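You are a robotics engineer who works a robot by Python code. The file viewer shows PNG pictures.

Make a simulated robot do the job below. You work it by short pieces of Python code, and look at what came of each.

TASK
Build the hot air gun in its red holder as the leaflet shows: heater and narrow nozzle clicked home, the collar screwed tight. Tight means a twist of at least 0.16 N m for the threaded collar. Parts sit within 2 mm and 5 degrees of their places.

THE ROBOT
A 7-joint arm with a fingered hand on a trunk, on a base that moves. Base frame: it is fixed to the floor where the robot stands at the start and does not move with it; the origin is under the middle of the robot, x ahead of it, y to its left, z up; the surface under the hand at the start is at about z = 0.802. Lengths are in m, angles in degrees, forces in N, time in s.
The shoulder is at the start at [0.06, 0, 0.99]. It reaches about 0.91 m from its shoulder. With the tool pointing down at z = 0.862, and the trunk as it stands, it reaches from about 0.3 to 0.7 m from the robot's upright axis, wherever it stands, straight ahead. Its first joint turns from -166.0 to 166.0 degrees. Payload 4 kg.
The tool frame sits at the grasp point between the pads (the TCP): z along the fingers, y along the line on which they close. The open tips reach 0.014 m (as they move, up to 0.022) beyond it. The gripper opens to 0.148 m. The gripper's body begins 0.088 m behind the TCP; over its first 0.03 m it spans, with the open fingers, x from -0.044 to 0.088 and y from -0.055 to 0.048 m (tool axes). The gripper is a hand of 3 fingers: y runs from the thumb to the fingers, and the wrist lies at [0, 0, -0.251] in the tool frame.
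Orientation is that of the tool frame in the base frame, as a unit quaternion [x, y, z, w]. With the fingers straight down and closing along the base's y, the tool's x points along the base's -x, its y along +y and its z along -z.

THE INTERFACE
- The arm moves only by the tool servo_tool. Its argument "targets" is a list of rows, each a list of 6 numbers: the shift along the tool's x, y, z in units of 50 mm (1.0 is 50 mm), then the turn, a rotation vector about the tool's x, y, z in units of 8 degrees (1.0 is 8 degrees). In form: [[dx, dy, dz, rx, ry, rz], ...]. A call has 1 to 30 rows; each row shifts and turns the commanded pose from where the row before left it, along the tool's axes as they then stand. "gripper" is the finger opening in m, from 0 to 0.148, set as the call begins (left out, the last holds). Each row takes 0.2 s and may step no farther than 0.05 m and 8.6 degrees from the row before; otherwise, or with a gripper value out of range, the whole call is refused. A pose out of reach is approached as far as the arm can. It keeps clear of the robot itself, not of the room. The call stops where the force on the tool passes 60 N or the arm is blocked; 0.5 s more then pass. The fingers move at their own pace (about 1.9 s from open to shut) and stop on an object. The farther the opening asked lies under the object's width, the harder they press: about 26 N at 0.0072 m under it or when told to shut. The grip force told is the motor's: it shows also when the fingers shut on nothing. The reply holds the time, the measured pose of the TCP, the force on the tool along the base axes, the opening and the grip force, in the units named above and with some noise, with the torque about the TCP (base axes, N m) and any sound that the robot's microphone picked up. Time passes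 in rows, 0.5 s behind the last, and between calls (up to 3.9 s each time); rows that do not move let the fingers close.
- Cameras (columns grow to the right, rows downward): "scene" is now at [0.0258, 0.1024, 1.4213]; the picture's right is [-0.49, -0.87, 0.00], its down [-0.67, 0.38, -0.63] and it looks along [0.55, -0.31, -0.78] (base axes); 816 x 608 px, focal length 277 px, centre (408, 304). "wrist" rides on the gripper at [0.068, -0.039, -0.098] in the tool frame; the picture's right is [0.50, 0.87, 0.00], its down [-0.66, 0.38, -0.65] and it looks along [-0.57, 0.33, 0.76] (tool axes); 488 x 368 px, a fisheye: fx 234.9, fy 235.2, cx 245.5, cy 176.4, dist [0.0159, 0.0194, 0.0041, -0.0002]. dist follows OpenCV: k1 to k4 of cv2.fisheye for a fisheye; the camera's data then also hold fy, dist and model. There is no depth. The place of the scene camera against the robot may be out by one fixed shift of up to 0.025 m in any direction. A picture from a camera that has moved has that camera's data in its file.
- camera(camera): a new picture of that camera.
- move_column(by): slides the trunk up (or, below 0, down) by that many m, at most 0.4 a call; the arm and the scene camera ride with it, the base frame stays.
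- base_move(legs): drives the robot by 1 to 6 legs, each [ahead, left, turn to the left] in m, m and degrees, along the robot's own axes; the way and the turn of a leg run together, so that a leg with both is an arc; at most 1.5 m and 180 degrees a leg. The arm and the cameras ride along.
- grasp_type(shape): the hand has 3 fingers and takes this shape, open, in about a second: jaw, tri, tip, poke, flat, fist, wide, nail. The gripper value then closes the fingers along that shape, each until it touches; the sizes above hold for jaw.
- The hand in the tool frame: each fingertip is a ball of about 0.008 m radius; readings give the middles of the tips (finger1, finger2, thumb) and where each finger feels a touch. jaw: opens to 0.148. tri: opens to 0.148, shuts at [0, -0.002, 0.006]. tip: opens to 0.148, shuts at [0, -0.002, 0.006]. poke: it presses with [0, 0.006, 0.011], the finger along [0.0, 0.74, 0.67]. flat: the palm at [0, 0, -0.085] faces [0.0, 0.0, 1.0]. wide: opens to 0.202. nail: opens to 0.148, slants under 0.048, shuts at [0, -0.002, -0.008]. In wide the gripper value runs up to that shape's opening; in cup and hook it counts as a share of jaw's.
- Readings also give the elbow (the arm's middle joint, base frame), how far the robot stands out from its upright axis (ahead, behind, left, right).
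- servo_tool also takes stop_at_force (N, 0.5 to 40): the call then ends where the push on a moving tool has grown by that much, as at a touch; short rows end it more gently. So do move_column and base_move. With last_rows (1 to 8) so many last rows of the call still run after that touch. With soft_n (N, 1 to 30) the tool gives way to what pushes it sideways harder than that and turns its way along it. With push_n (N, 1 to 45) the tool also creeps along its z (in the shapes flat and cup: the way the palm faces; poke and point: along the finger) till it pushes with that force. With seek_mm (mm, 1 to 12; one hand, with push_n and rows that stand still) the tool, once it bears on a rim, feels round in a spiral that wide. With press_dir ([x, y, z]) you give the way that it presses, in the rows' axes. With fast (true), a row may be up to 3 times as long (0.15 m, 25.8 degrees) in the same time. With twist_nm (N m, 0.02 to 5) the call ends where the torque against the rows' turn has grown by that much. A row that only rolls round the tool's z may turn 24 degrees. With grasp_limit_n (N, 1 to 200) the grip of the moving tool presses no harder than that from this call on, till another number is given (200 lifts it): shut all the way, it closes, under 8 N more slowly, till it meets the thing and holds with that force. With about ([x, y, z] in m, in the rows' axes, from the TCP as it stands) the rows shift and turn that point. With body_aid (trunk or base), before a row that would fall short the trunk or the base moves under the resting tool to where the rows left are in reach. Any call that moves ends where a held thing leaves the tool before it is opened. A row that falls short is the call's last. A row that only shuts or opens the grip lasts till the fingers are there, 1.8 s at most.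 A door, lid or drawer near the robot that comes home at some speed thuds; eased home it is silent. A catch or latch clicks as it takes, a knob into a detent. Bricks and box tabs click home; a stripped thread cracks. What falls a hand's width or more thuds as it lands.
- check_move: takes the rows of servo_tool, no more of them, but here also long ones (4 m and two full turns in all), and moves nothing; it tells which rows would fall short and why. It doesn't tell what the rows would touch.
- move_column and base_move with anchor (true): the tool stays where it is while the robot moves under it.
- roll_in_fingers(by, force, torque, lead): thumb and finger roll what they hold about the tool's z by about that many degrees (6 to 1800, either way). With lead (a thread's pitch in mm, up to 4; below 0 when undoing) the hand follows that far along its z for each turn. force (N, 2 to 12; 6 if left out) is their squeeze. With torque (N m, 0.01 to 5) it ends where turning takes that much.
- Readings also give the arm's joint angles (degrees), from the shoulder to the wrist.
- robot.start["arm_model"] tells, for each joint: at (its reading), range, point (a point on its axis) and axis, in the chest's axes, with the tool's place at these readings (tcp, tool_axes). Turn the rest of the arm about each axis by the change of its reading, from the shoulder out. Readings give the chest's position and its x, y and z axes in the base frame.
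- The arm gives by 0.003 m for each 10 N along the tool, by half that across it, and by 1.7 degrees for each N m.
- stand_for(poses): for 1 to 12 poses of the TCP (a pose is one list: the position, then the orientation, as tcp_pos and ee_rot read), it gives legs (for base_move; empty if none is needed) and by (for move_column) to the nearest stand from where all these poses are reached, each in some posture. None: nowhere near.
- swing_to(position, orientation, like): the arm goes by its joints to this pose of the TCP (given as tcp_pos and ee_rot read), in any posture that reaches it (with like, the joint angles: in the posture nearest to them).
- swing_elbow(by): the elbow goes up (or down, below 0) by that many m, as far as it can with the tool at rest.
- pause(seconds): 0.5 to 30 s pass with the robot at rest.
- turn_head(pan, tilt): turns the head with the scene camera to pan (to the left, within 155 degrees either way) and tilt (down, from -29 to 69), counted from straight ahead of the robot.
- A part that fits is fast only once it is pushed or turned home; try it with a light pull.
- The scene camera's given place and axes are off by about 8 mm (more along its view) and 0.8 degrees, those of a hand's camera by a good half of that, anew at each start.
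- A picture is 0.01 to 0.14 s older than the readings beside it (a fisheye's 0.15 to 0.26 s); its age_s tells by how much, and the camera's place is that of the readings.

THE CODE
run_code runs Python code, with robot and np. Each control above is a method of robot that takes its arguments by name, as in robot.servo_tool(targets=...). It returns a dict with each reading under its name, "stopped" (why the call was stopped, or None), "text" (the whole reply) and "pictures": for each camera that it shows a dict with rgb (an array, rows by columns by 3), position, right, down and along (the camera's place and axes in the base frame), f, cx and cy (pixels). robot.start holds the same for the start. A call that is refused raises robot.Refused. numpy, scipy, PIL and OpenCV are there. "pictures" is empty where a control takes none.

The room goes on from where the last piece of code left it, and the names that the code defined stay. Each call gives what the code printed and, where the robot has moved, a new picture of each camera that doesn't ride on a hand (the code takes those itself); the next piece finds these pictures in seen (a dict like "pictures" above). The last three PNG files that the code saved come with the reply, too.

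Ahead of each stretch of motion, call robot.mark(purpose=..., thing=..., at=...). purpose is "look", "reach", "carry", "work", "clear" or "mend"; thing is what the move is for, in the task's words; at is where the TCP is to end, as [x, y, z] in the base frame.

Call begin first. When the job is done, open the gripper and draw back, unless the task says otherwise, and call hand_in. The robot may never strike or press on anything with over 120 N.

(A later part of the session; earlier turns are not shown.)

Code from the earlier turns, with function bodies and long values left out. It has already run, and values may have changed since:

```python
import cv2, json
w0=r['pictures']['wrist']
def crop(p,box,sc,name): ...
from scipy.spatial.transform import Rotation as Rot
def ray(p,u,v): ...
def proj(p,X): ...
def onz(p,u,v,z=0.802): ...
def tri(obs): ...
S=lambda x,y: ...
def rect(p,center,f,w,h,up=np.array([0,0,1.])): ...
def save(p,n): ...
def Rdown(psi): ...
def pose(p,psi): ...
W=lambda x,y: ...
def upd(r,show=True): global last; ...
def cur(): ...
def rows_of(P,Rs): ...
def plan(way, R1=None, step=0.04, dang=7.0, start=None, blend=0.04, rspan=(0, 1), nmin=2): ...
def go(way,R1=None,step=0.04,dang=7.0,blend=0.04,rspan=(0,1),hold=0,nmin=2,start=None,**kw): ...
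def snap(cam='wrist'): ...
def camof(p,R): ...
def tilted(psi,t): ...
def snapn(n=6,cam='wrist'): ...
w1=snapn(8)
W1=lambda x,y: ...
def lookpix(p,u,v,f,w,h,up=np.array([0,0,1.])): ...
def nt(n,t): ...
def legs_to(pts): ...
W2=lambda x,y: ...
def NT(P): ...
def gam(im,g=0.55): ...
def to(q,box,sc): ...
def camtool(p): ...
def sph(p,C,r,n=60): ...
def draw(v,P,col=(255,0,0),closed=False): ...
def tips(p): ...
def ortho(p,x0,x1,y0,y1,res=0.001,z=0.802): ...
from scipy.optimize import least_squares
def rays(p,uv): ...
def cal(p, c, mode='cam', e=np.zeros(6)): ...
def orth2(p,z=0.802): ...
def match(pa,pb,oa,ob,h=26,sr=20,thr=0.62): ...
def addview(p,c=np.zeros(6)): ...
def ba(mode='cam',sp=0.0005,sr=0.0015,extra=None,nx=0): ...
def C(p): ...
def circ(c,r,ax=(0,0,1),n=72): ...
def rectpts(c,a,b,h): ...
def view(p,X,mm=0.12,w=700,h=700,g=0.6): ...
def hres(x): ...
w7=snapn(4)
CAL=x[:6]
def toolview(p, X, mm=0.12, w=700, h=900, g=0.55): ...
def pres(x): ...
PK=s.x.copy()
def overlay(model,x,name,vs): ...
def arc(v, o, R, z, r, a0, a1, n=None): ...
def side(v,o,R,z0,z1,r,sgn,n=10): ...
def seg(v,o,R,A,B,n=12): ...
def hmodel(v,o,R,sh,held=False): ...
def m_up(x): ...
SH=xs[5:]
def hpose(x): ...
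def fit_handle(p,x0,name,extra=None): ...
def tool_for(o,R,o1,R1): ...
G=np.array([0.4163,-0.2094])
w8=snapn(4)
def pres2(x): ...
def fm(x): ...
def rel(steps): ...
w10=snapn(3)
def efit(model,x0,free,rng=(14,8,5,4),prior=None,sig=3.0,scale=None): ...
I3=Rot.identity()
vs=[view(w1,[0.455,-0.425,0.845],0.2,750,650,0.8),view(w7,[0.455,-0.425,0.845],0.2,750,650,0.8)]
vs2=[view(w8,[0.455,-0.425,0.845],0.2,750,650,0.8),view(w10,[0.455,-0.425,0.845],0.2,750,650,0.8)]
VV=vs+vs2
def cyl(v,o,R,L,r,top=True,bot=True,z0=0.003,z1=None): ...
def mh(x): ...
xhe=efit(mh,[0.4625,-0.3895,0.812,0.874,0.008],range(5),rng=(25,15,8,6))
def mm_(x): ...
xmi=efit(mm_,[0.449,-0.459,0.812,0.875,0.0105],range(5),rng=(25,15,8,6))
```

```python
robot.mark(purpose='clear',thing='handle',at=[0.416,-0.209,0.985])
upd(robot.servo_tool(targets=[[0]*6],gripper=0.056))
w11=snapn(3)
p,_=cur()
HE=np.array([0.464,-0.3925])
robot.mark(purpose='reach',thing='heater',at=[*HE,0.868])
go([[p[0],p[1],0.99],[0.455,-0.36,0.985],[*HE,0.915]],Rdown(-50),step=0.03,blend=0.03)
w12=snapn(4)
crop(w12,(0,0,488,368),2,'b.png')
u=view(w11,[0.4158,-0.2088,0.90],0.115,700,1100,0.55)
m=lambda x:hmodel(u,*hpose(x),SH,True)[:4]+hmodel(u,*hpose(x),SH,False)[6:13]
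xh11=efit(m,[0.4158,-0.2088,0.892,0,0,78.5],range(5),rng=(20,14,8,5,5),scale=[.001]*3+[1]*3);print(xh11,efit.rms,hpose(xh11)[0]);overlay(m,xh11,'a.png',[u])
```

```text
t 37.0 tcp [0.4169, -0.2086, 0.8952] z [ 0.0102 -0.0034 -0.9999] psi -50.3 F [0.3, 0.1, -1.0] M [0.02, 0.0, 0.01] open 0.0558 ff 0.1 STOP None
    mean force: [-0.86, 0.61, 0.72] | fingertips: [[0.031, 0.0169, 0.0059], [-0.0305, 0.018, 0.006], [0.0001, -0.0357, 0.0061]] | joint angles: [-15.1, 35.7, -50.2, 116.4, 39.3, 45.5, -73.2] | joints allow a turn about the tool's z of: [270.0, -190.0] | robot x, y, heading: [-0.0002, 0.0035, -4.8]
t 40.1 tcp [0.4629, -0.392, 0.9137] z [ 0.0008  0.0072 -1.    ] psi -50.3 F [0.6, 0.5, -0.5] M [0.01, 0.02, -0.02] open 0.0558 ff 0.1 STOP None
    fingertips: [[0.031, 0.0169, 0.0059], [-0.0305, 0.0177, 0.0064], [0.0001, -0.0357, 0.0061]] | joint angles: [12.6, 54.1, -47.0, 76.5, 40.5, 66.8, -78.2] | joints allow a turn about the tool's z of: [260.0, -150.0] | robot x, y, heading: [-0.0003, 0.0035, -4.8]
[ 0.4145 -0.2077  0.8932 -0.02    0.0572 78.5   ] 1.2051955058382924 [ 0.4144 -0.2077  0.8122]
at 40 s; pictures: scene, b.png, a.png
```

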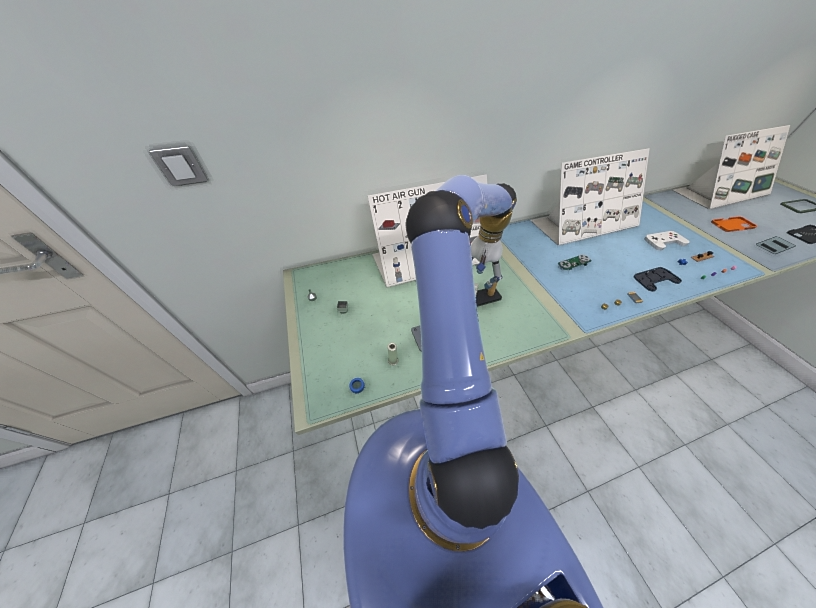

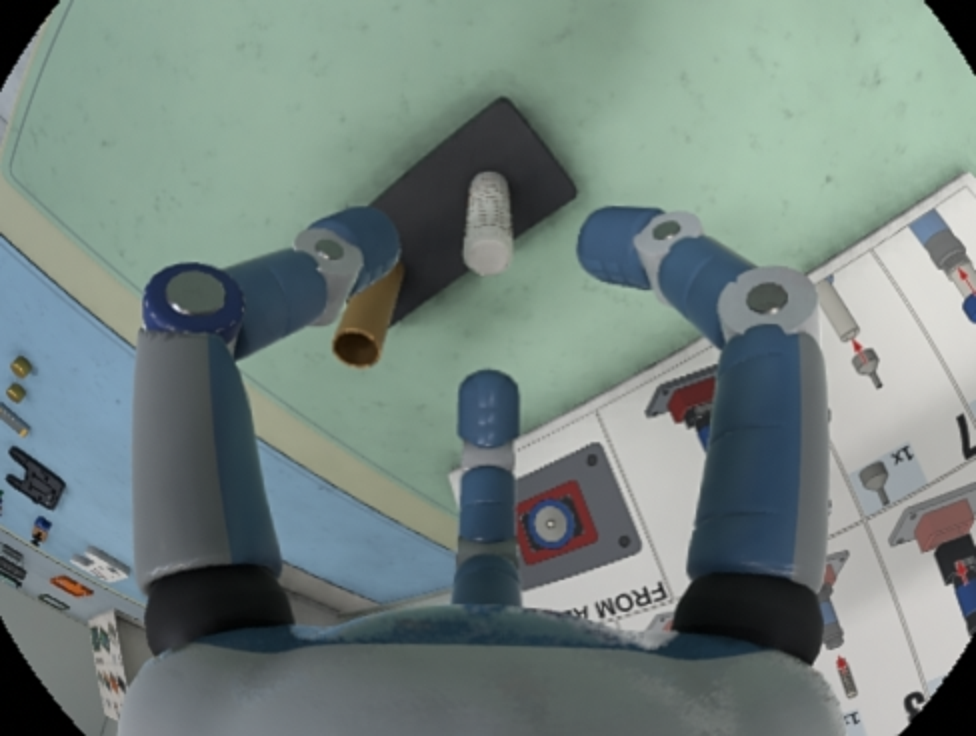

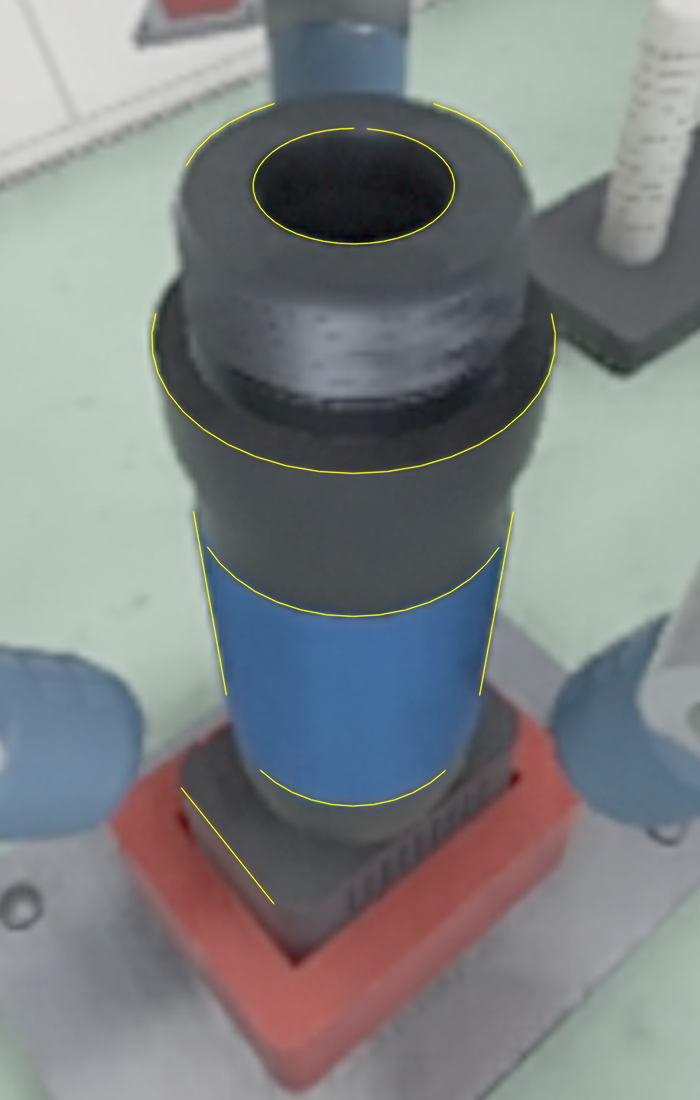

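```python
addview(w8,CAL);addview(w12,CAL)
x=ba('tcp',sp=0.0008,sr=0.003); print((x[7:].reshape(-1,6)*1e3).round(1)); xba=x
x=ba('cam',sp=0.0008,sr=0.003); print((x[7:].reshape(-1,6)*1e3).round(1))
u12=view(w12,[*HE,0.85],0.1,600,800,0.9)
def mh1(x): return cyl(u12,np.array(x[:3]),I3,x[3]-x[2],x[4],top=False,z1=0.055)+[arc(u12,np.array(x[:3]),I3,x[3]-x[2]-0.001,x[4]-0.0005,110,250)]
x12=efit(mh1,[*HE,0.815,0.879,0.008],range(5),rng=(25,15,8,6),prior=lambda x:[(x[3]-0.8795)/0.001,(x[2]-0.815)/0.001]);print(x12,efit.rms,efit.sd)
for z in (0.805,0.808,0.811): 
    for q in rectpts([*G,z],PK[3],PK[4],PK[2])[:4]: pass
va2=view(w0,[*G,0.82],0.1,700,800,0.7)
for z,c in ((0.833,(255,255,0)),(0.811,(0,255,0)),(0.806,(0,0,255))): draw(va2,rectpts([*G,z],PK[3],PK[4],PK[2]),c)
overlay(mh1,x12,'a.png',[u12,va2])
```

```text
7 {(0, 7): 55, (1, 7): 36, (2, 7): 34, (3, 7): 60, (4, 7): 23, (5, 7): 37, (6, 7): 82}
8 {(0, 8): 12, (1, 8): 36, (4, 8): 18, (6, 8): 4, (7, 8): 7}
tcp cost 100.4 c mm [ 2.01  3.8  -1.47] deg [-0.36 -0.08 -0.31] zt 0.8022 sd [0.71 1.13 1.25 1.12 1.35 1.37 1.52]
[[ 0.2  0.   0.2 -0.9  1.2  2.4]
 [-0.7 -0.2 -0.7  0.4  0.2 -1.5]
 [ 0.5  0.8  0.8  0.9 -0.5  2.8]
 [-0.3  0.4  0.   2.   0.7 -1.5]
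 [ 0.3 -0.   0.8  1.6  1.6  1.3]
 [-0.2 -1.  -1.  -4.5 -3.5 -5.1]
 [-0.7  0.3 -0.5 -0.5  0.2  1.4]
 [ 0.3 -0.9  0.2 -0.9 -0.   0.5]
 [ 0.4  0.6  0.2 -1.3  0.6  0.6]]
cam cost 102.2 c mm [ 2.86  4.55 -1.27] deg [-0.32 -0.18 -0.25] zt 0.8019 sd [0.71 1.13 1.25 1.12 1.35 1.37 1.51]
[[ 0.1  0.3  0.8  0.3  0.9  2.1]
 [-0.3  0.1 -1.5 -0.7  2.2 -1.3]
 [ 0.6  0.5  0.2  1.9 -1.3  2.6]
 [ 0.5  1.1 -1.2  1.8 -0.2 -0.6]
 [ 0.1 -0.3  0.6  1.5  0.9  1.1]
 [-0.7 -1.   0.8 -5.2 -2.4 -4.5]
 [-0.1  0.4 -0.5 -0.8  0.4  0.3]
 [ 0.6 -1.1  0.5 -0.6 -0.5 -0.3]
 [-0.6 -0.   0.3 -1.5  1.6  1.2]]
[ 0.4634 -0.393   0.8155  0.8788  0.0084] 1.3994918082075247 [0.0002 0.0003 0.0009 0.0007 0.0001]
at 40 s; pictures: a.png
```

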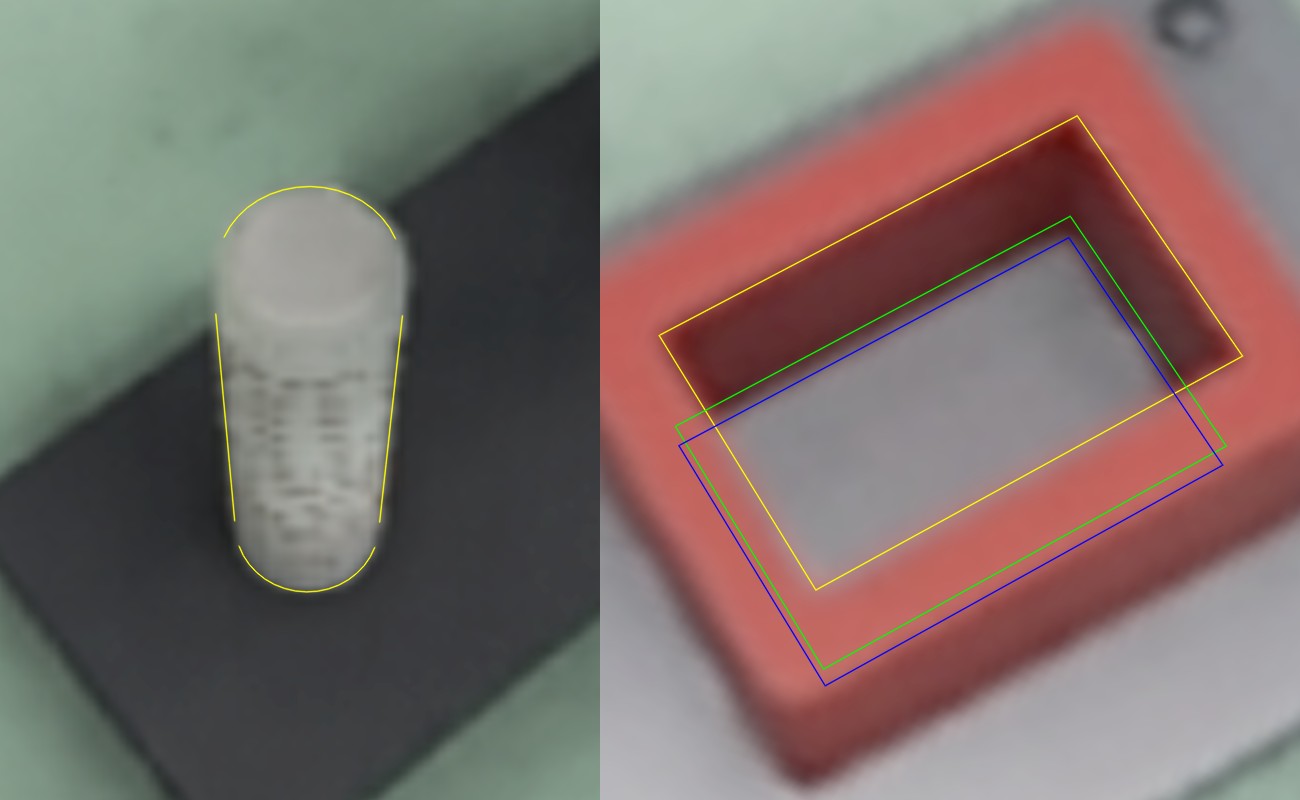

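```python
go([[0.4635,-0.3929,0.89],[0.4635,-0.3929,0.863]],Rdown(-50),step=0.018,gripper=0.032,blend=0.02)
w13=snapn(3)
u13=view(w13,[*HE,0.85],0.1,700,900,0.9)
def mh1(x): return cyl(u13,np.array(x[:3]),I3,x[3]-x[2],x[4],top=False,z1=0.055)+[arc(u13,np.array(x[:3]),I3,x[3]-x[2]-0.001,x[4]-0.0005,110,250)]
x13=efit(mh1,x12,range(5),rng=(25,15,8,6),prior=lambda x:[(x[3]-0.8795)/0.001,(x[2]-0.815)/0.001]);print(x13,efit.rms,efit.sd, 'tips centre',tips(w13).mean(0))
for T in tips(w13): draw(u13,sph(u13,T,0.008),(0,255,0))
overlay(mh1,x13,'a.png',[u13])
```

```text
t 41.2 tcp [0.4627, -0.3937, 0.8631] z [-0.0041 -0.0018 -1.    ] psi -49.9 F [0.6, -0.4, 0.2] M [-0.01, -0.01, 0.0] open 0.0315 ff 0.0 STOP None
    fingertips: [[0.0161, 0.0098, 0.0035], [-0.016, 0.0088, 0.0048], [0.0003, -0.021, 0.0034]] | joint angles: [13.7, 58.0, -44.0, 77.9, 42.0, 61.0, -79.6] | joints allow a turn about the tool's z of: [260.0, -150.0] | robot x, y, heading: [-0.0003, 0.0035, -4.8]
[ 0.4622 -0.3929  0.8151  0.8793  0.0085] 1.2106209685515275 [0.0003 0.0004 0.0009 0.0006 0.0001] tips centre [ 0.4619 -0.3937  0.8592]
at 41 s; pictures: scene, a.png
```

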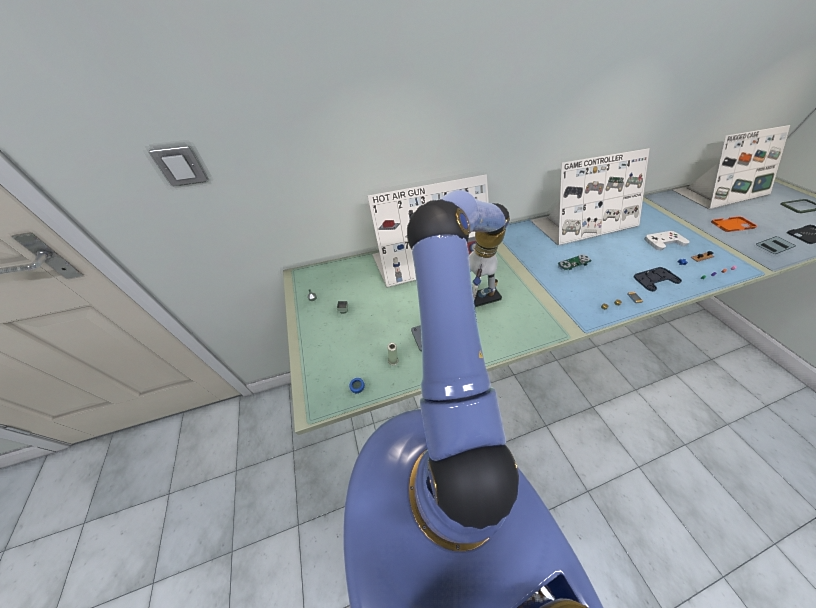

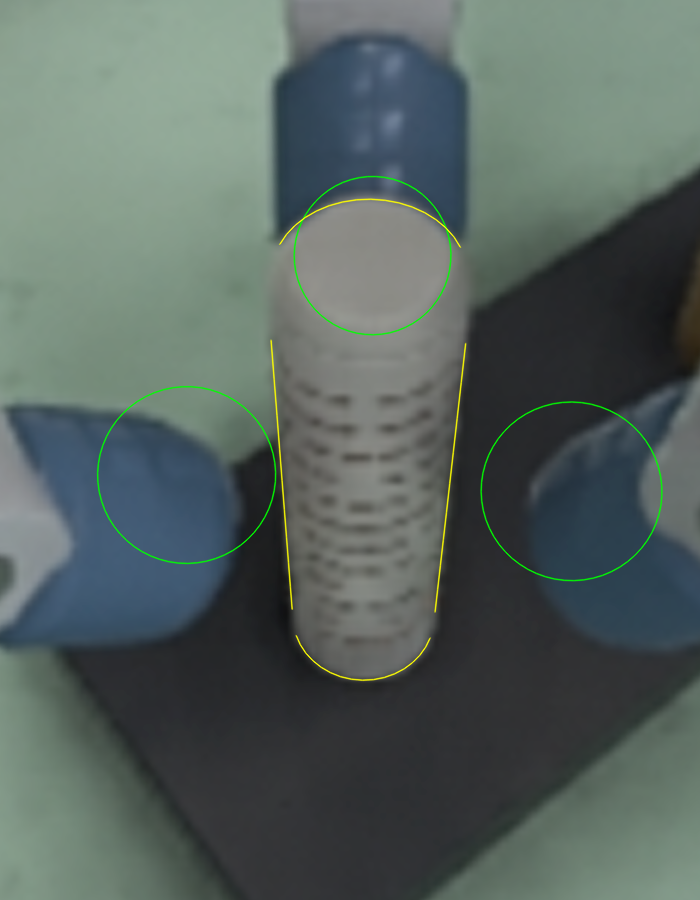

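```python
for i in range(4):
    r=robot.camera(camera='wrist'); print(r['text'],r['taken'],r['pictures']['wrist']['position'],r['pictures']['wrist']['along'],r['pictures']['wrist']['age_s'])
print(w13['position'],w13['along'])
w13b=snapn(3)
u13=view(w13b,[*HE,0.85],0.1,700,900,0.9)
x13=efit(mh1,x12,range(5),rng=(25,15,8,6),prior=lambda x:[(x[3]-0.8795)/0.001,(x[2]-0.815)/0.001]);print(x13,efit.rms,efit.sd, 'tips centre',tips(w13).mean(0))
for T in tips(w13): draw(u13,sph(u13,T,0.008),(0,255,0))
overlay(mh1,x13,'a.png',[u13])
```

```text
taken  [ 0.4135 -0.3322  0.962 ] [ 0.4185 -0.5004 -0.7579] 0.195
taken  [ 0.4135 -0.3322  0.962 ] [ 0.4185 -0.5004 -0.7579] 0.195
taken  [ 0.4135 -0.3322  0.962 ] [ 0.4185 -0.5004 -0.7579] 0.195
taken  [ 0.4135 -0.3322  0.962 ] [ 0.4185 -0.5004 -0.7579] 0.195
[ 0.4135 -0.3322  0.962 ] [ 0.4185 -0.5004 -0.7579]
[ 0.4622 -0.3928  0.815   0.8794  0.0085] 1.3369978589979614 [0.0003 0.0004 0.0009 0.0006 0.0001] tips centre [ 0.4619 -0.3937  0.8592]
at 41 s; pictures: a.png
```

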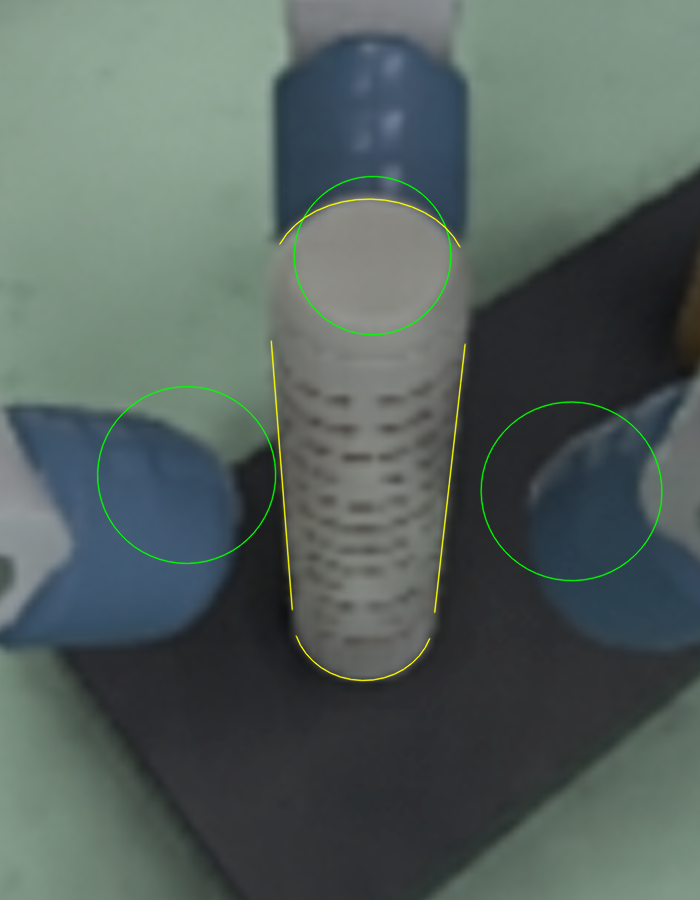

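```python
upd(robot.servo_tool(targets=[[0]*6]*2,gripper=0.0,grasp_limit_n=6))
w14=snapn(3)
u14=view(w14,[*HE,0.85],0.1,700,900,0.9)
for v,P in cyl(u14,np.array(x13[:3]),I3,x13[3]-x13[2],x13[4]): draw(u14,P,(255,255,0))
for T in tips(w14): draw(u14,sph(u14,T,0.008),(0,255,0))
save(u14,'a.png')
```

```text
t 42.6 tcp [0.463, -0.3939, 0.8628] z [-0.0041 -0.0018 -1.    ] psi -49.9 F [-0.5, -0.1, 0.0] M [-0.04, -0.02, 0.0] open 0.0146 ff 5.7 STOP None
    mean force: [0.04, -0.1, 0.08] | fingertips: [[0.012, 0.007, 0.0051], [-0.0111, 0.0058, 0.0052], [-0.0006, -0.0146, 0.0054]] | touch: [[0.0084, 0.0042, 0.0048], [-0.0053, 0.0033, 0.0061], [0.0008, -0.0083, 0.0052]] | joint angles: [13.7, 58.0, -44.0, 77.8, 42.0, 61.0, -79.5] | joints allow a turn about the tool's z of: [260.0, -150.0] | robot x, y, heading: [-0.0003, 0.0035, -4.8]
at 43 s; pictures: scene, a.png
```

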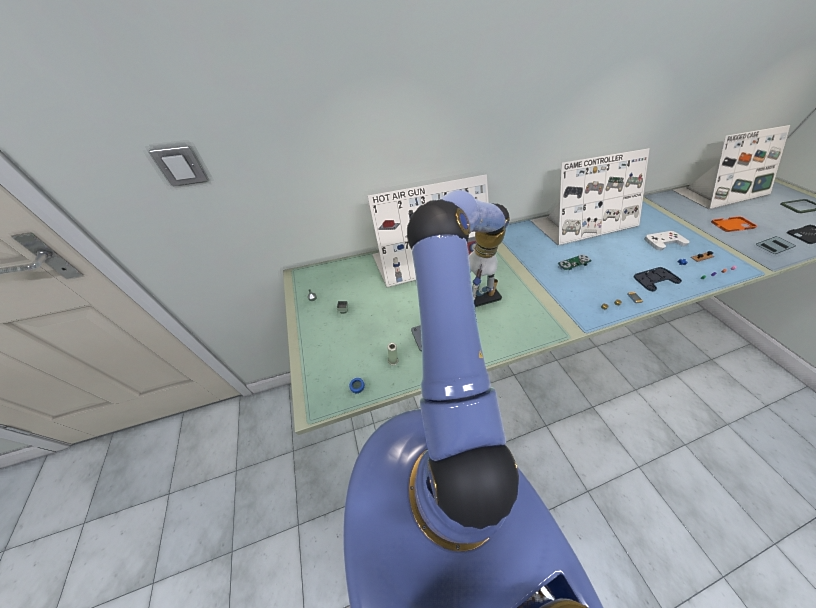

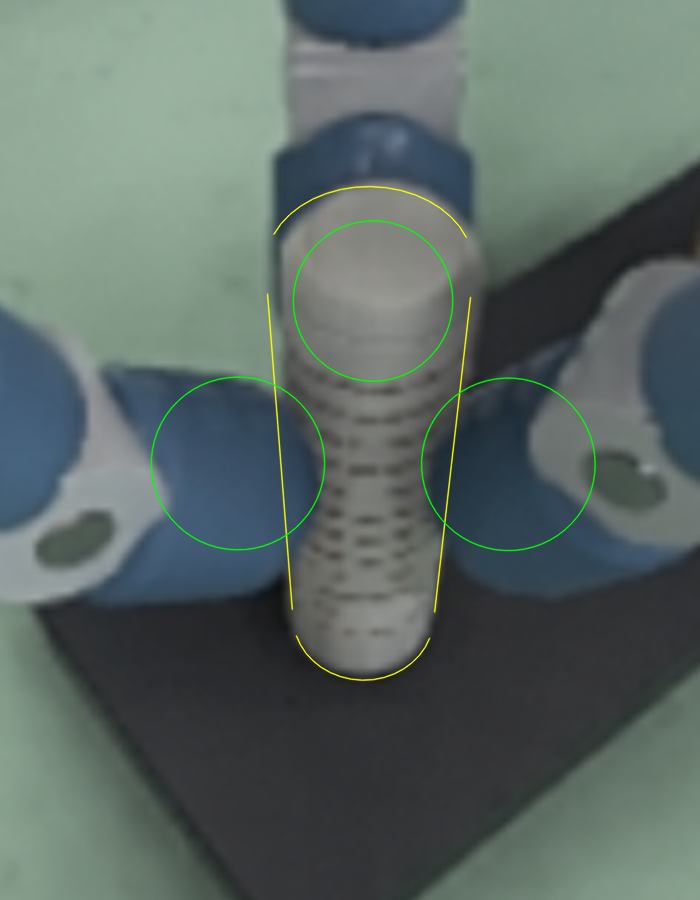

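```python
G=np.array([0.4155,-0.2085])
robot.mark(purpose='carry',thing='heater to the handle',at=[*G,0.99])
p,_=cur()
rows=rel([[0,0,0.004],[0,0,0.008],[0,0,0.012]])
pa=p+[0,0,0.024]
rows+=plan([[p[0],p[1],0.96],[0.44,-0.30,1.04],[*G,1.035]],Rdown(-50),step=0.032,blend=0.05,start=(pa,cur()[1]))+[[0]*6]
upd(robot.servo_tool(targets=rows,grasp_limit_n=20))
w15=snapn(4)
T=np.array(w15['tcp_pos'])
u15=view(w15,T+[0,0,-0.04],0.1,700,1100,0.7);save(u15,'a.png')
```

```text
t 45.8 tcp [0.4162, -0.2082, 1.033] z [ 0.0072 -0.0008 -1.    ] psi -49.9 F [0.6, 0.8, -0.3] M [-0.01, -0.02, 0.01] open 0.0147 ff 19.8 STOP None
    fingertips: [[0.012, 0.007, 0.0051], [-0.0099, 0.005, 0.0055], [0.0006, -0.0138, 0.0045]] | touch: [[0.0076, 0.004, 0.0045], [-0.0062, 0.0028, 0.0051], [0.0012, -0.0097, 0.0051]] | joint angles: [-25.7, 21.7, -62.2, 107.2, 21.7, 63.6, -59.7] | joints allow a turn about the tool's z of: [270.0, -120.0] | robot x, y, heading: [-0.0003, 0.0035, -4.8]
at 46 s; pictures: scene, a.png
```

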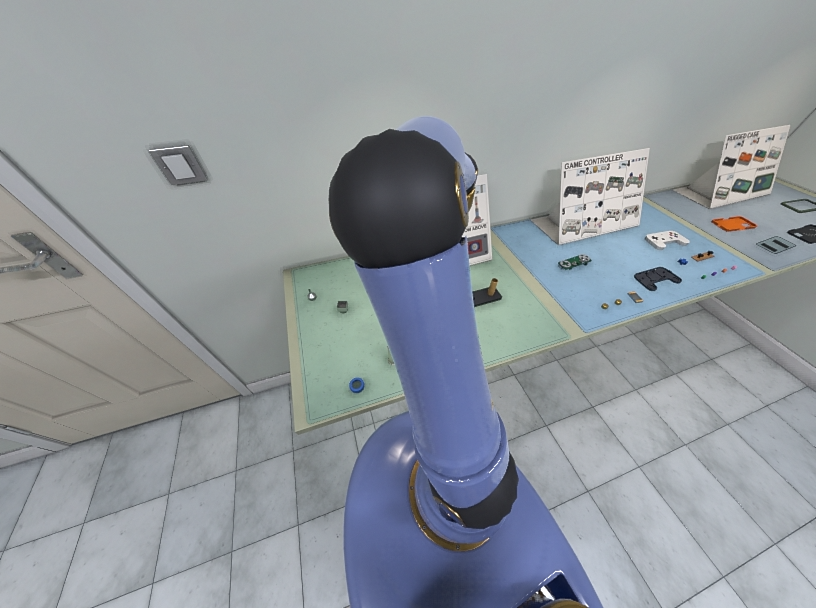

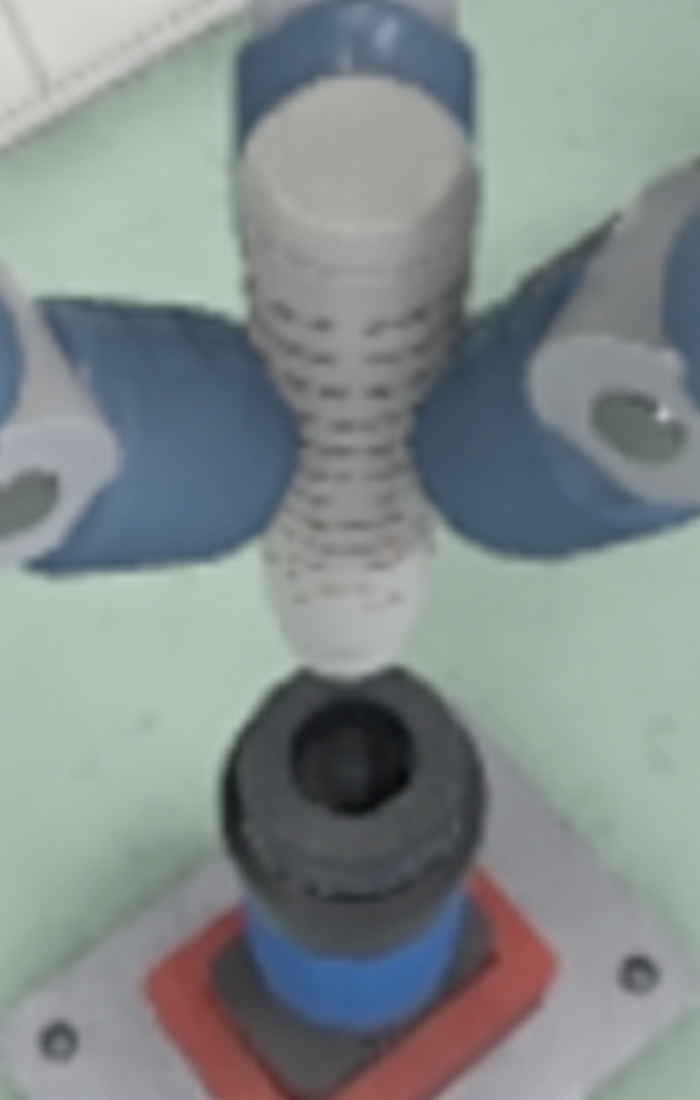

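```python
ts=[toolview(p,[0,0,0.012],0.09,420,900,0.8) for p in (w13b,w14,w15)]
for t in ts:
    for z in (-0.0165,0.005,0.03,0.048,0.058): draw(t,circ([0,0,z],0.008),(255,255,0))
save(np.hstack([t['rgb'] for t in ts]),'a.png')
def seated(p,name=None,full=True,x0=None):
    u=view(p,[*G,0.915],0.11,700,900,0.55);L,rh,rt,zs,rs,zb1,zb0,rb,a,b,zf=SH
    def m(x):
        o=np.array(x[:3]);R=Rot.from_euler('z',78.5,degrees=True)
        mm=[arc(u,o,R,zs,rs,-95,95),arc(u,o,R,zb1,rb,-60,60),arc(u,o,R,zb0,rb,-45,45),side(u,o,R,zb0+.005,zb1-.012,rb,1),side(u,o,R,zb0+.005,zb1-.012,rb,-1)]
        if full: mm+=[arc(u,o,R,L,rh,-180,172)]
        return mm
    x=efit(m,x0 if x0 is not None else [*G,0.812],range(3),rng=(20,12,8,5),prior=lambda x:[(x[2]-0.812)/0.002])
    print('handle',x,'rms %.2f'%efit.rms,efit.sd,'axis-tcp',x[:2]-p['tcp_pos'][:2],'top-tcp %.4f'%(x[2]+L-p['tcp_pos'][2]))
    if name: overlay(m,x,name,[u])
    return x
xs15=seated(w15,'b.png')
```

```text
handle [ 0.4153 -0.2073  0.8119] rms 1.00 [0.0003 0.0003 0.0012] axis-tcp [-0.0009  0.0009] top-tcp -0.0846
at 46 s; pictures: a.png, b.png
```

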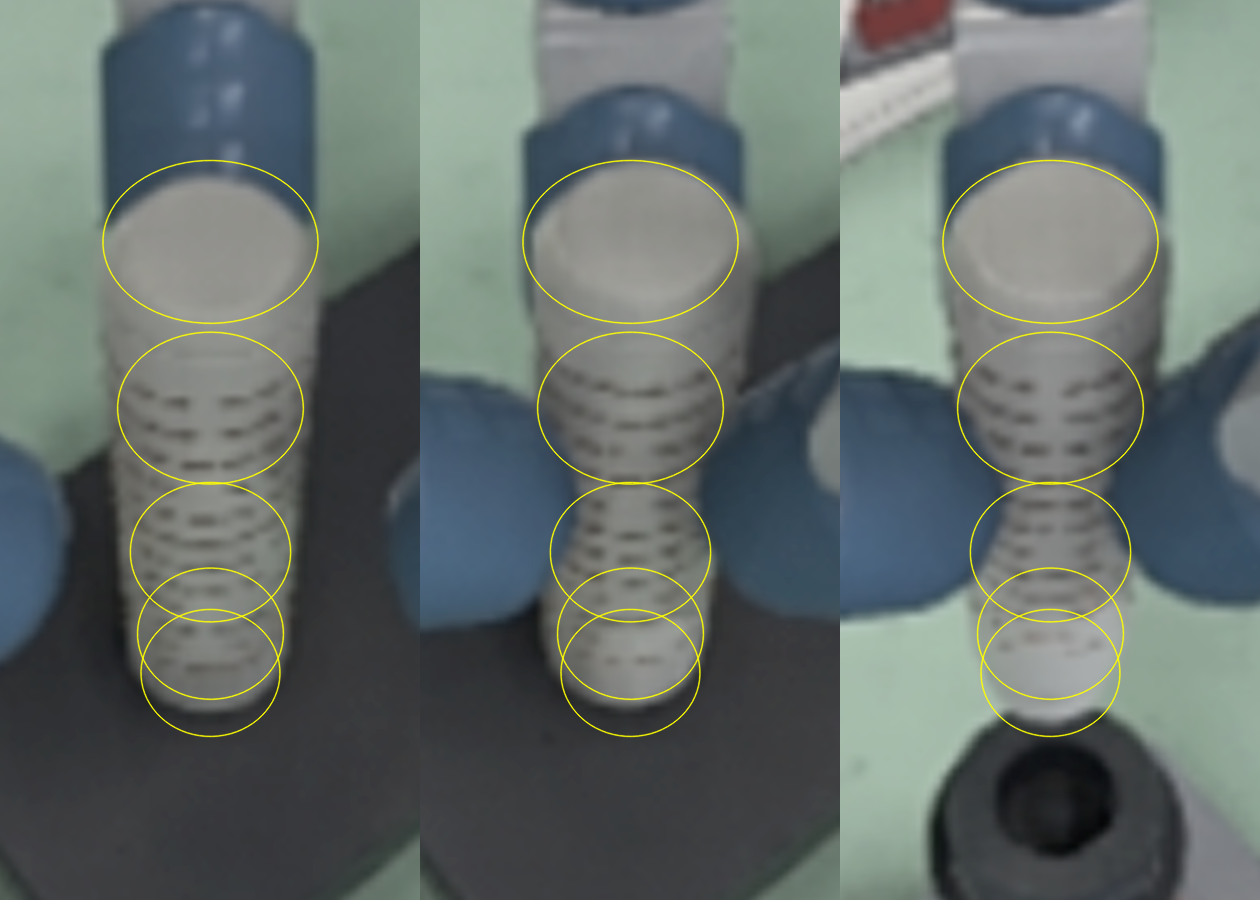

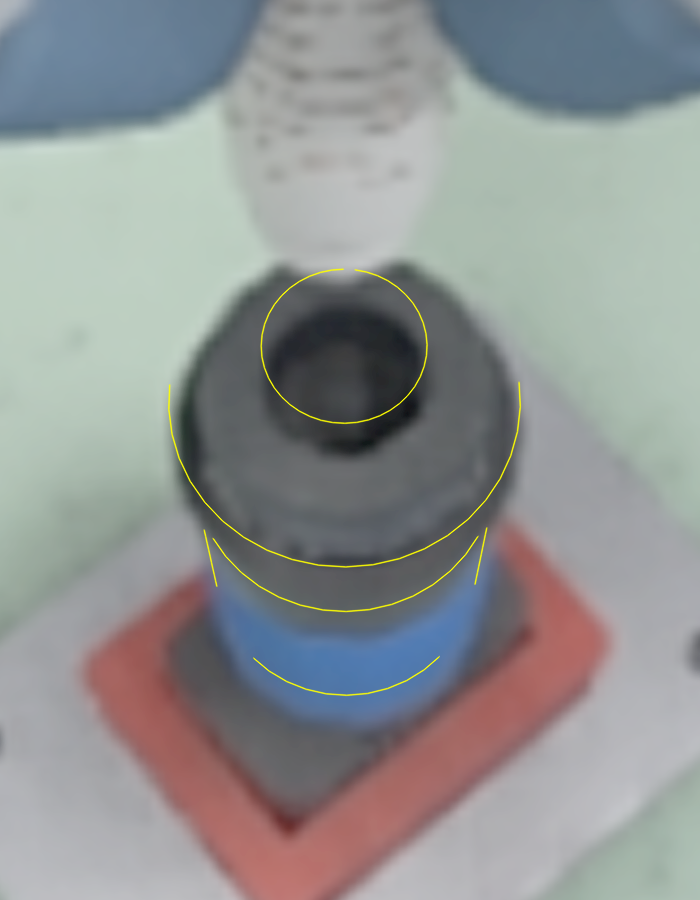

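```python
addview(w11,CAL);addview(w14,CAL);addview(w15,CAL)
x=ba('tcp',sp=0.001,sr=0.003); print((x[7:].reshape(-1,6)*1e3).round(1)); xba=x
xs15=seated(w15,'b.png',x0=[G[0]-0.002,G[1]+0.0025,0.812])
vc=view(w15,[*G,0.83],0.15,1100,900,0.6)
draw(vc,rectpts([*G,PK[5]],PK[3],PK[4],PK[2]),(255,255,0))
for q in rectpts([*G,PK[8]],PK[6],PK[7],PK[2]): draw(vc,circ(q,0.002),(0,255,0))
save(vc,'a.png');print(camtool(w15))
```

```text
9 {(0, 9): 43, (1, 9): 28, (2, 9): 26, (3, 9): 43, (4, 9): 21, (5, 9): 26, (6, 9): 59, (7, 9): 79, (8, 9): 10}
10 {(0, 10): 3, (1, 10): 30, (4, 10): 16, (6, 10): 4, (7, 10): 8, (8, 10): 48, (9, 10): 11}
11 {(0, 11): 83, (1, 11): 62, (2, 11): 29, (3, 11): 63, (4, 11): 32, (5, 11): 45, (6, 11): 119, (7, 11): 86, (8, 11): 10, (9, 11): 64, (10, 11): 4}
tcp cost 155.4 c mm [ 2.22  3.78 -1.2 ] deg [-0.4  -0.12 -0.28] zt 0.8023 sd [0.79 1.18 1.29 0.97 1.25 1.28 1.56]
[[ 0.4 -0.   0.3 -0.7  1.7  2.4]
 [-1.1 -0.1 -0.7  0.8  0.3 -1.6]
 [ 0.7  0.8  0.8  0.9  0.4  2.5]
 [-0.4  0.4  0.2  2.4  0.5 -1.4]
 [ 0.2 -0.   1.1  2.1  1.4  1.2]
 [-0.1 -1.2 -1.1 -4.3 -3.3 -5.3]
 [-0.9  0.6 -0.4  0.1  0.2  1.3]
 [ 0.2 -0.7  0.4 -0.   0.3  0.6]
 [ 0.3  0.9  0.5 -0.3  1.9  0.4]
 [-0.1  0.1 -1.5 -0.2  0.4 -0.9]
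 [ 0.5  0.8 -0.4 -1.6 -1.   1.3]
 [ 0.4 -1.6  0.6 -2.7 -2.2  0.2]]
handle [ 0.4134 -0.2051  0.8099] rms 1.64 [0.0002 0.0002 0.0008] axis-tcp [-0.0028  0.0031] top-tcp -0.0866
(array([ 0.0691, -0.0395, -0.0995]), array([[ 0.502 ,  0.8649,  0.0001],
       [-0.6544,  0.3797, -0.654 ],
       [-0.5656,  0.3282,  0.7565]]))
at 46 s; pictures: b.png, a.png
```

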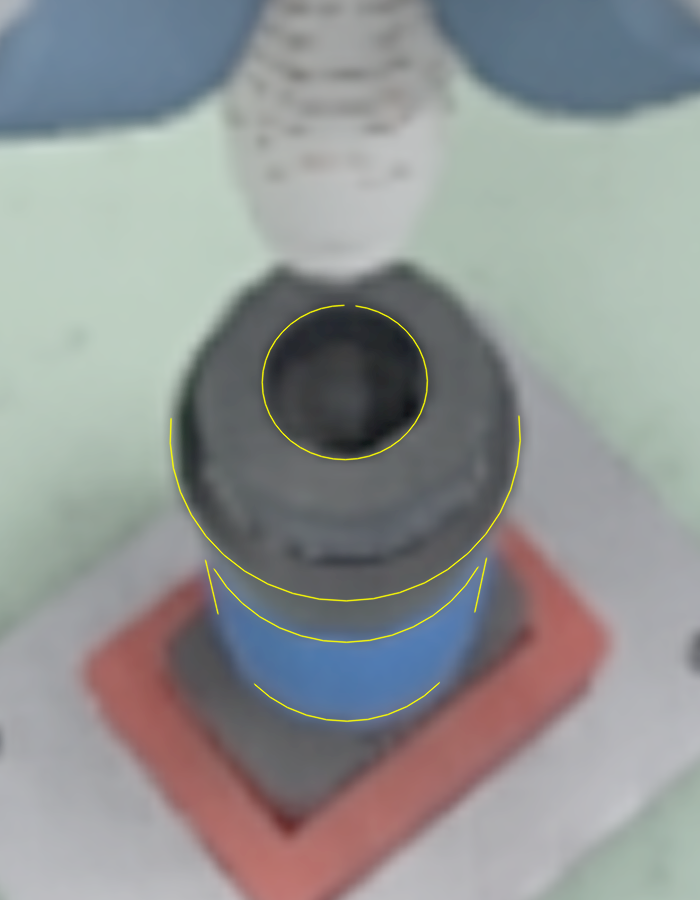

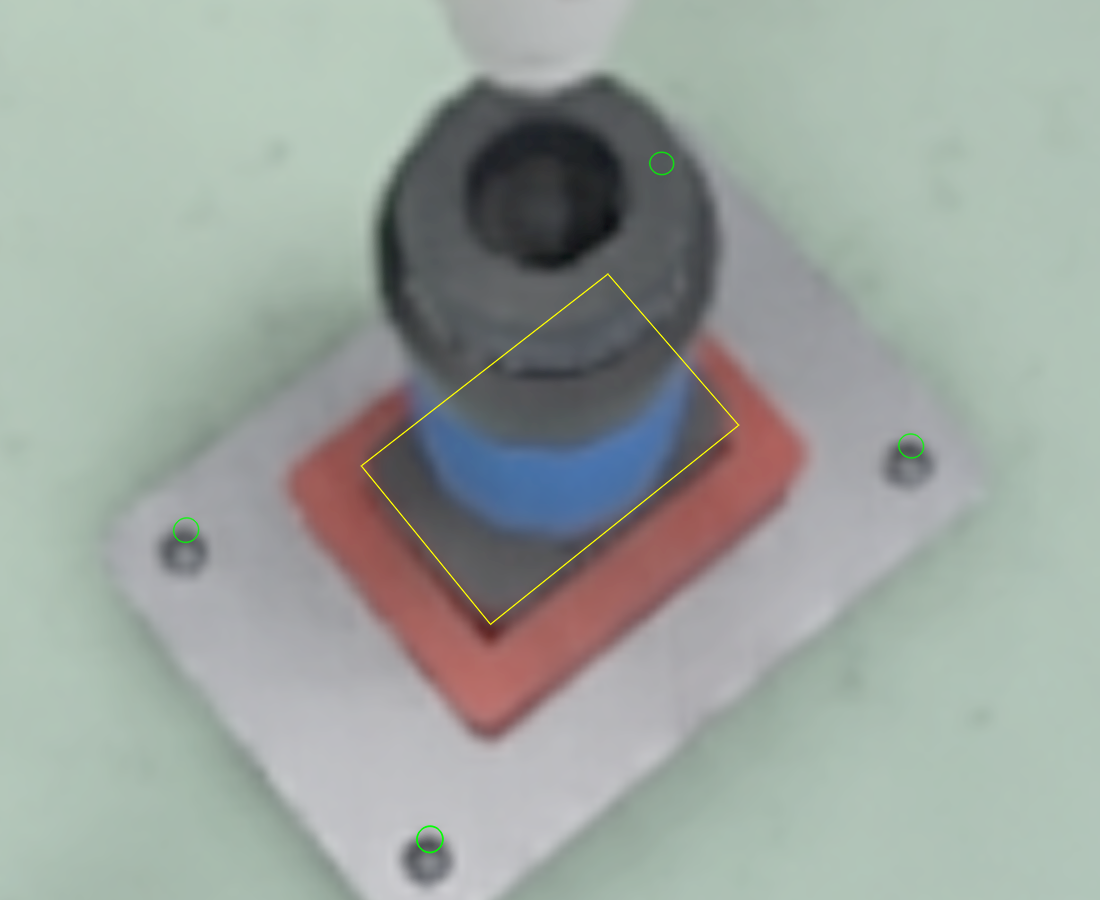

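```python
d=np.array([-0.0016,0.0020,-0.021])
upd(robot.servo_tool(targets=rel([d*0.3,d*0.45,d*0.25,[0,0,0],[0,0,0]])))
w16=snapn(4)
xs16=seated(w16,'b.png',full=False,x0=[*(xs15[:2]+G)/2,0.812])
t=toolview(w16,[0,0,0.04],0.07,700,1100,0.7)
for z,r in ((-0.0165,0.008),(0.045,0.008),(0.058,0.006)): draw(t,circ([0,0,z],r),(255,255,0))
top=w16['tcp_pos'][2]-0.9487
draw(t,circ([0,0,top],0.0079),(255,0,0));draw(t,circ([0,0,top],0.0136),(255,0,0))
save(t,'a.png')
```

```text
t 46.9 tcp [0.4142, -0.2045, 1.0144] z [ 0.0056  0.0005 -1.    ] psi -49.9 F [0.0, -0.8, -0.5] M [0.0, 0.0, -0.03] open 0.0147 ff 20.2 STOP None
    mean force: [0.29, -0.14, -0.76] | fingertips: [[0.012, 0.007, 0.0051], [-0.0091, 0.006, 0.0046], [0.0006, -0.0138, 0.0045]] | touch: [[0.0075, 0.0037, 0.0055], [-0.0062, 0.0025, 0.0052], [0.0004, -0.0095, 0.0047]] | joint angles: [-25.8, 23.6, -62.4, 109.7, 24.4, 60.9, -61.9] | joints allow a turn about the tool's z of: [270.0, -120.0] | robot x, y, heading: [-0.0003, 0.0035, -4.8]
handle [ 0.4136 -0.2057  0.8138] rms 1.94 [0.0003 0.0003 0.0013] axis-tcp [-0.0006 -0.0012] top-tcp -0.0641
at 47 s; pictures: scene, b.png, a.png
```

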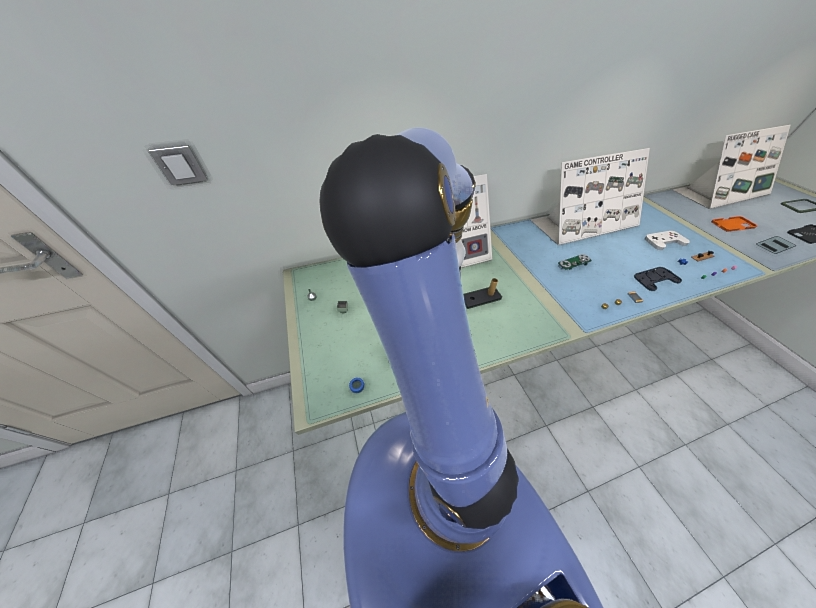

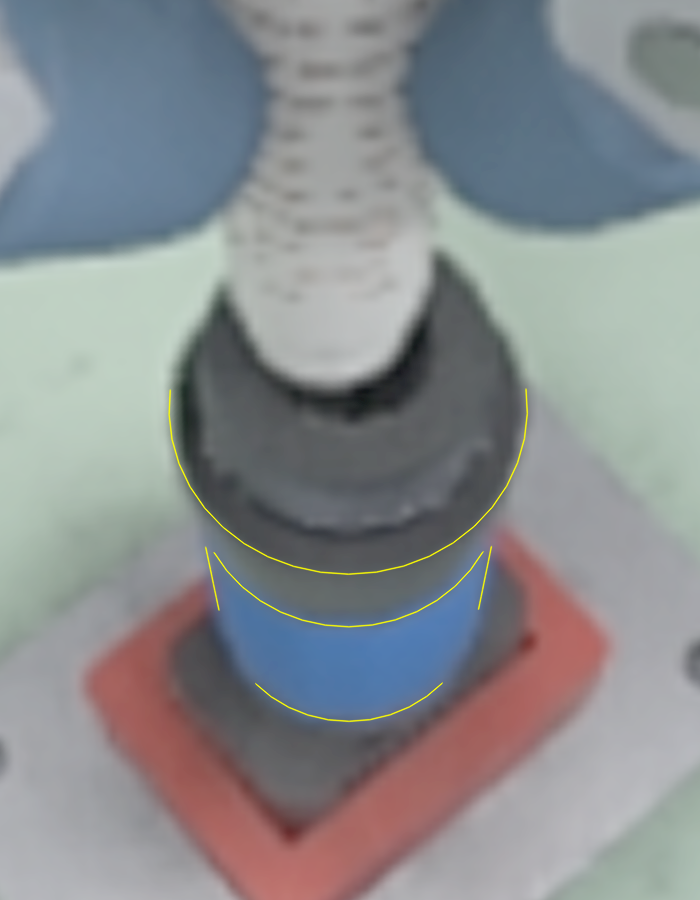

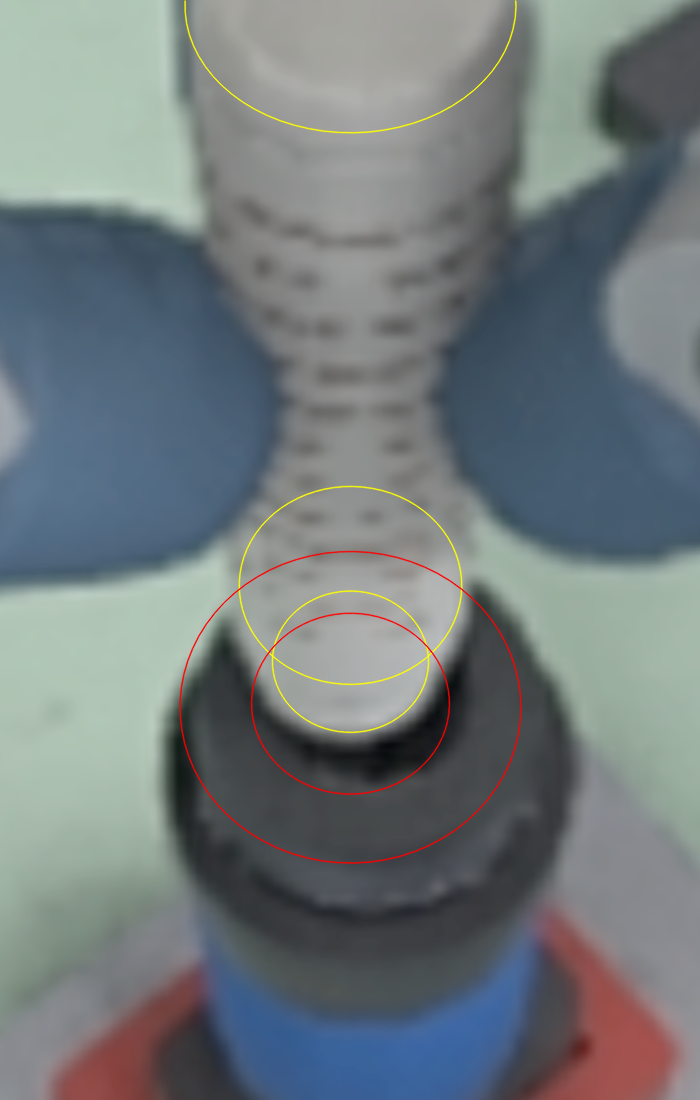

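```python
rows=rel([[-0.0008,-0.0013,-0.001],[0,0,-0.001]]+[[0,0,-0.003]]*9)
upd(robot.servo_tool(targets=rows,stop_at_force=3))
w17=snapn(4)
t=toolview(w17,[0,0,0.03],0.07,700,1100,0.7)
top=w17['tcp_pos'][2]-0.9487
draw(t,circ([0,0,top],0.0079),(255,0,0));draw(t,circ([0,0,top],0.0136),(255,0,0));draw(t,circ([0,0,-0.0165],0.008),(255,255,0))
save(t,'a.png')
```

```text
t 48.8 tcp [0.4136, -0.2059, 1.0021] z [ 0.0056  0.0005 -1.    ] psi -49.9 F [-0.5, 0.0, 0.5] M [-0.02, -0.03, -0.02] open 0.0147 ff 20.4 STOP stopped in row 7: the force on the tool changed by as much as was asked; the commanded pose now lies on the row's line, as far along as the tool got
    fingertips: [[0.012, 0.007, 0.0051], [-0.0091, 0.006, 0.0046], [0.0006, -0.0138, 0.0045]] | touch: [[0.0079, 0.004, 0.0053], [-0.0057, 0.0031, 0.0052], [0.0006, -0.0091, 0.005]] | joint angles: [-24.6, 24.5, -61.2, 110.6, 25.3, 59.4, -62.8] | joints allow a turn about the tool's z of: [270.0, -120.0] | robot x, y, heading: [-0.0003, 0.0035, -4.8] | stopped in row 7: the force on the tool changed by as much as was asked; the commanded pose now lies on the row's line, as far along as the tool got
at 49 s; pictures: scene, a.png
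```

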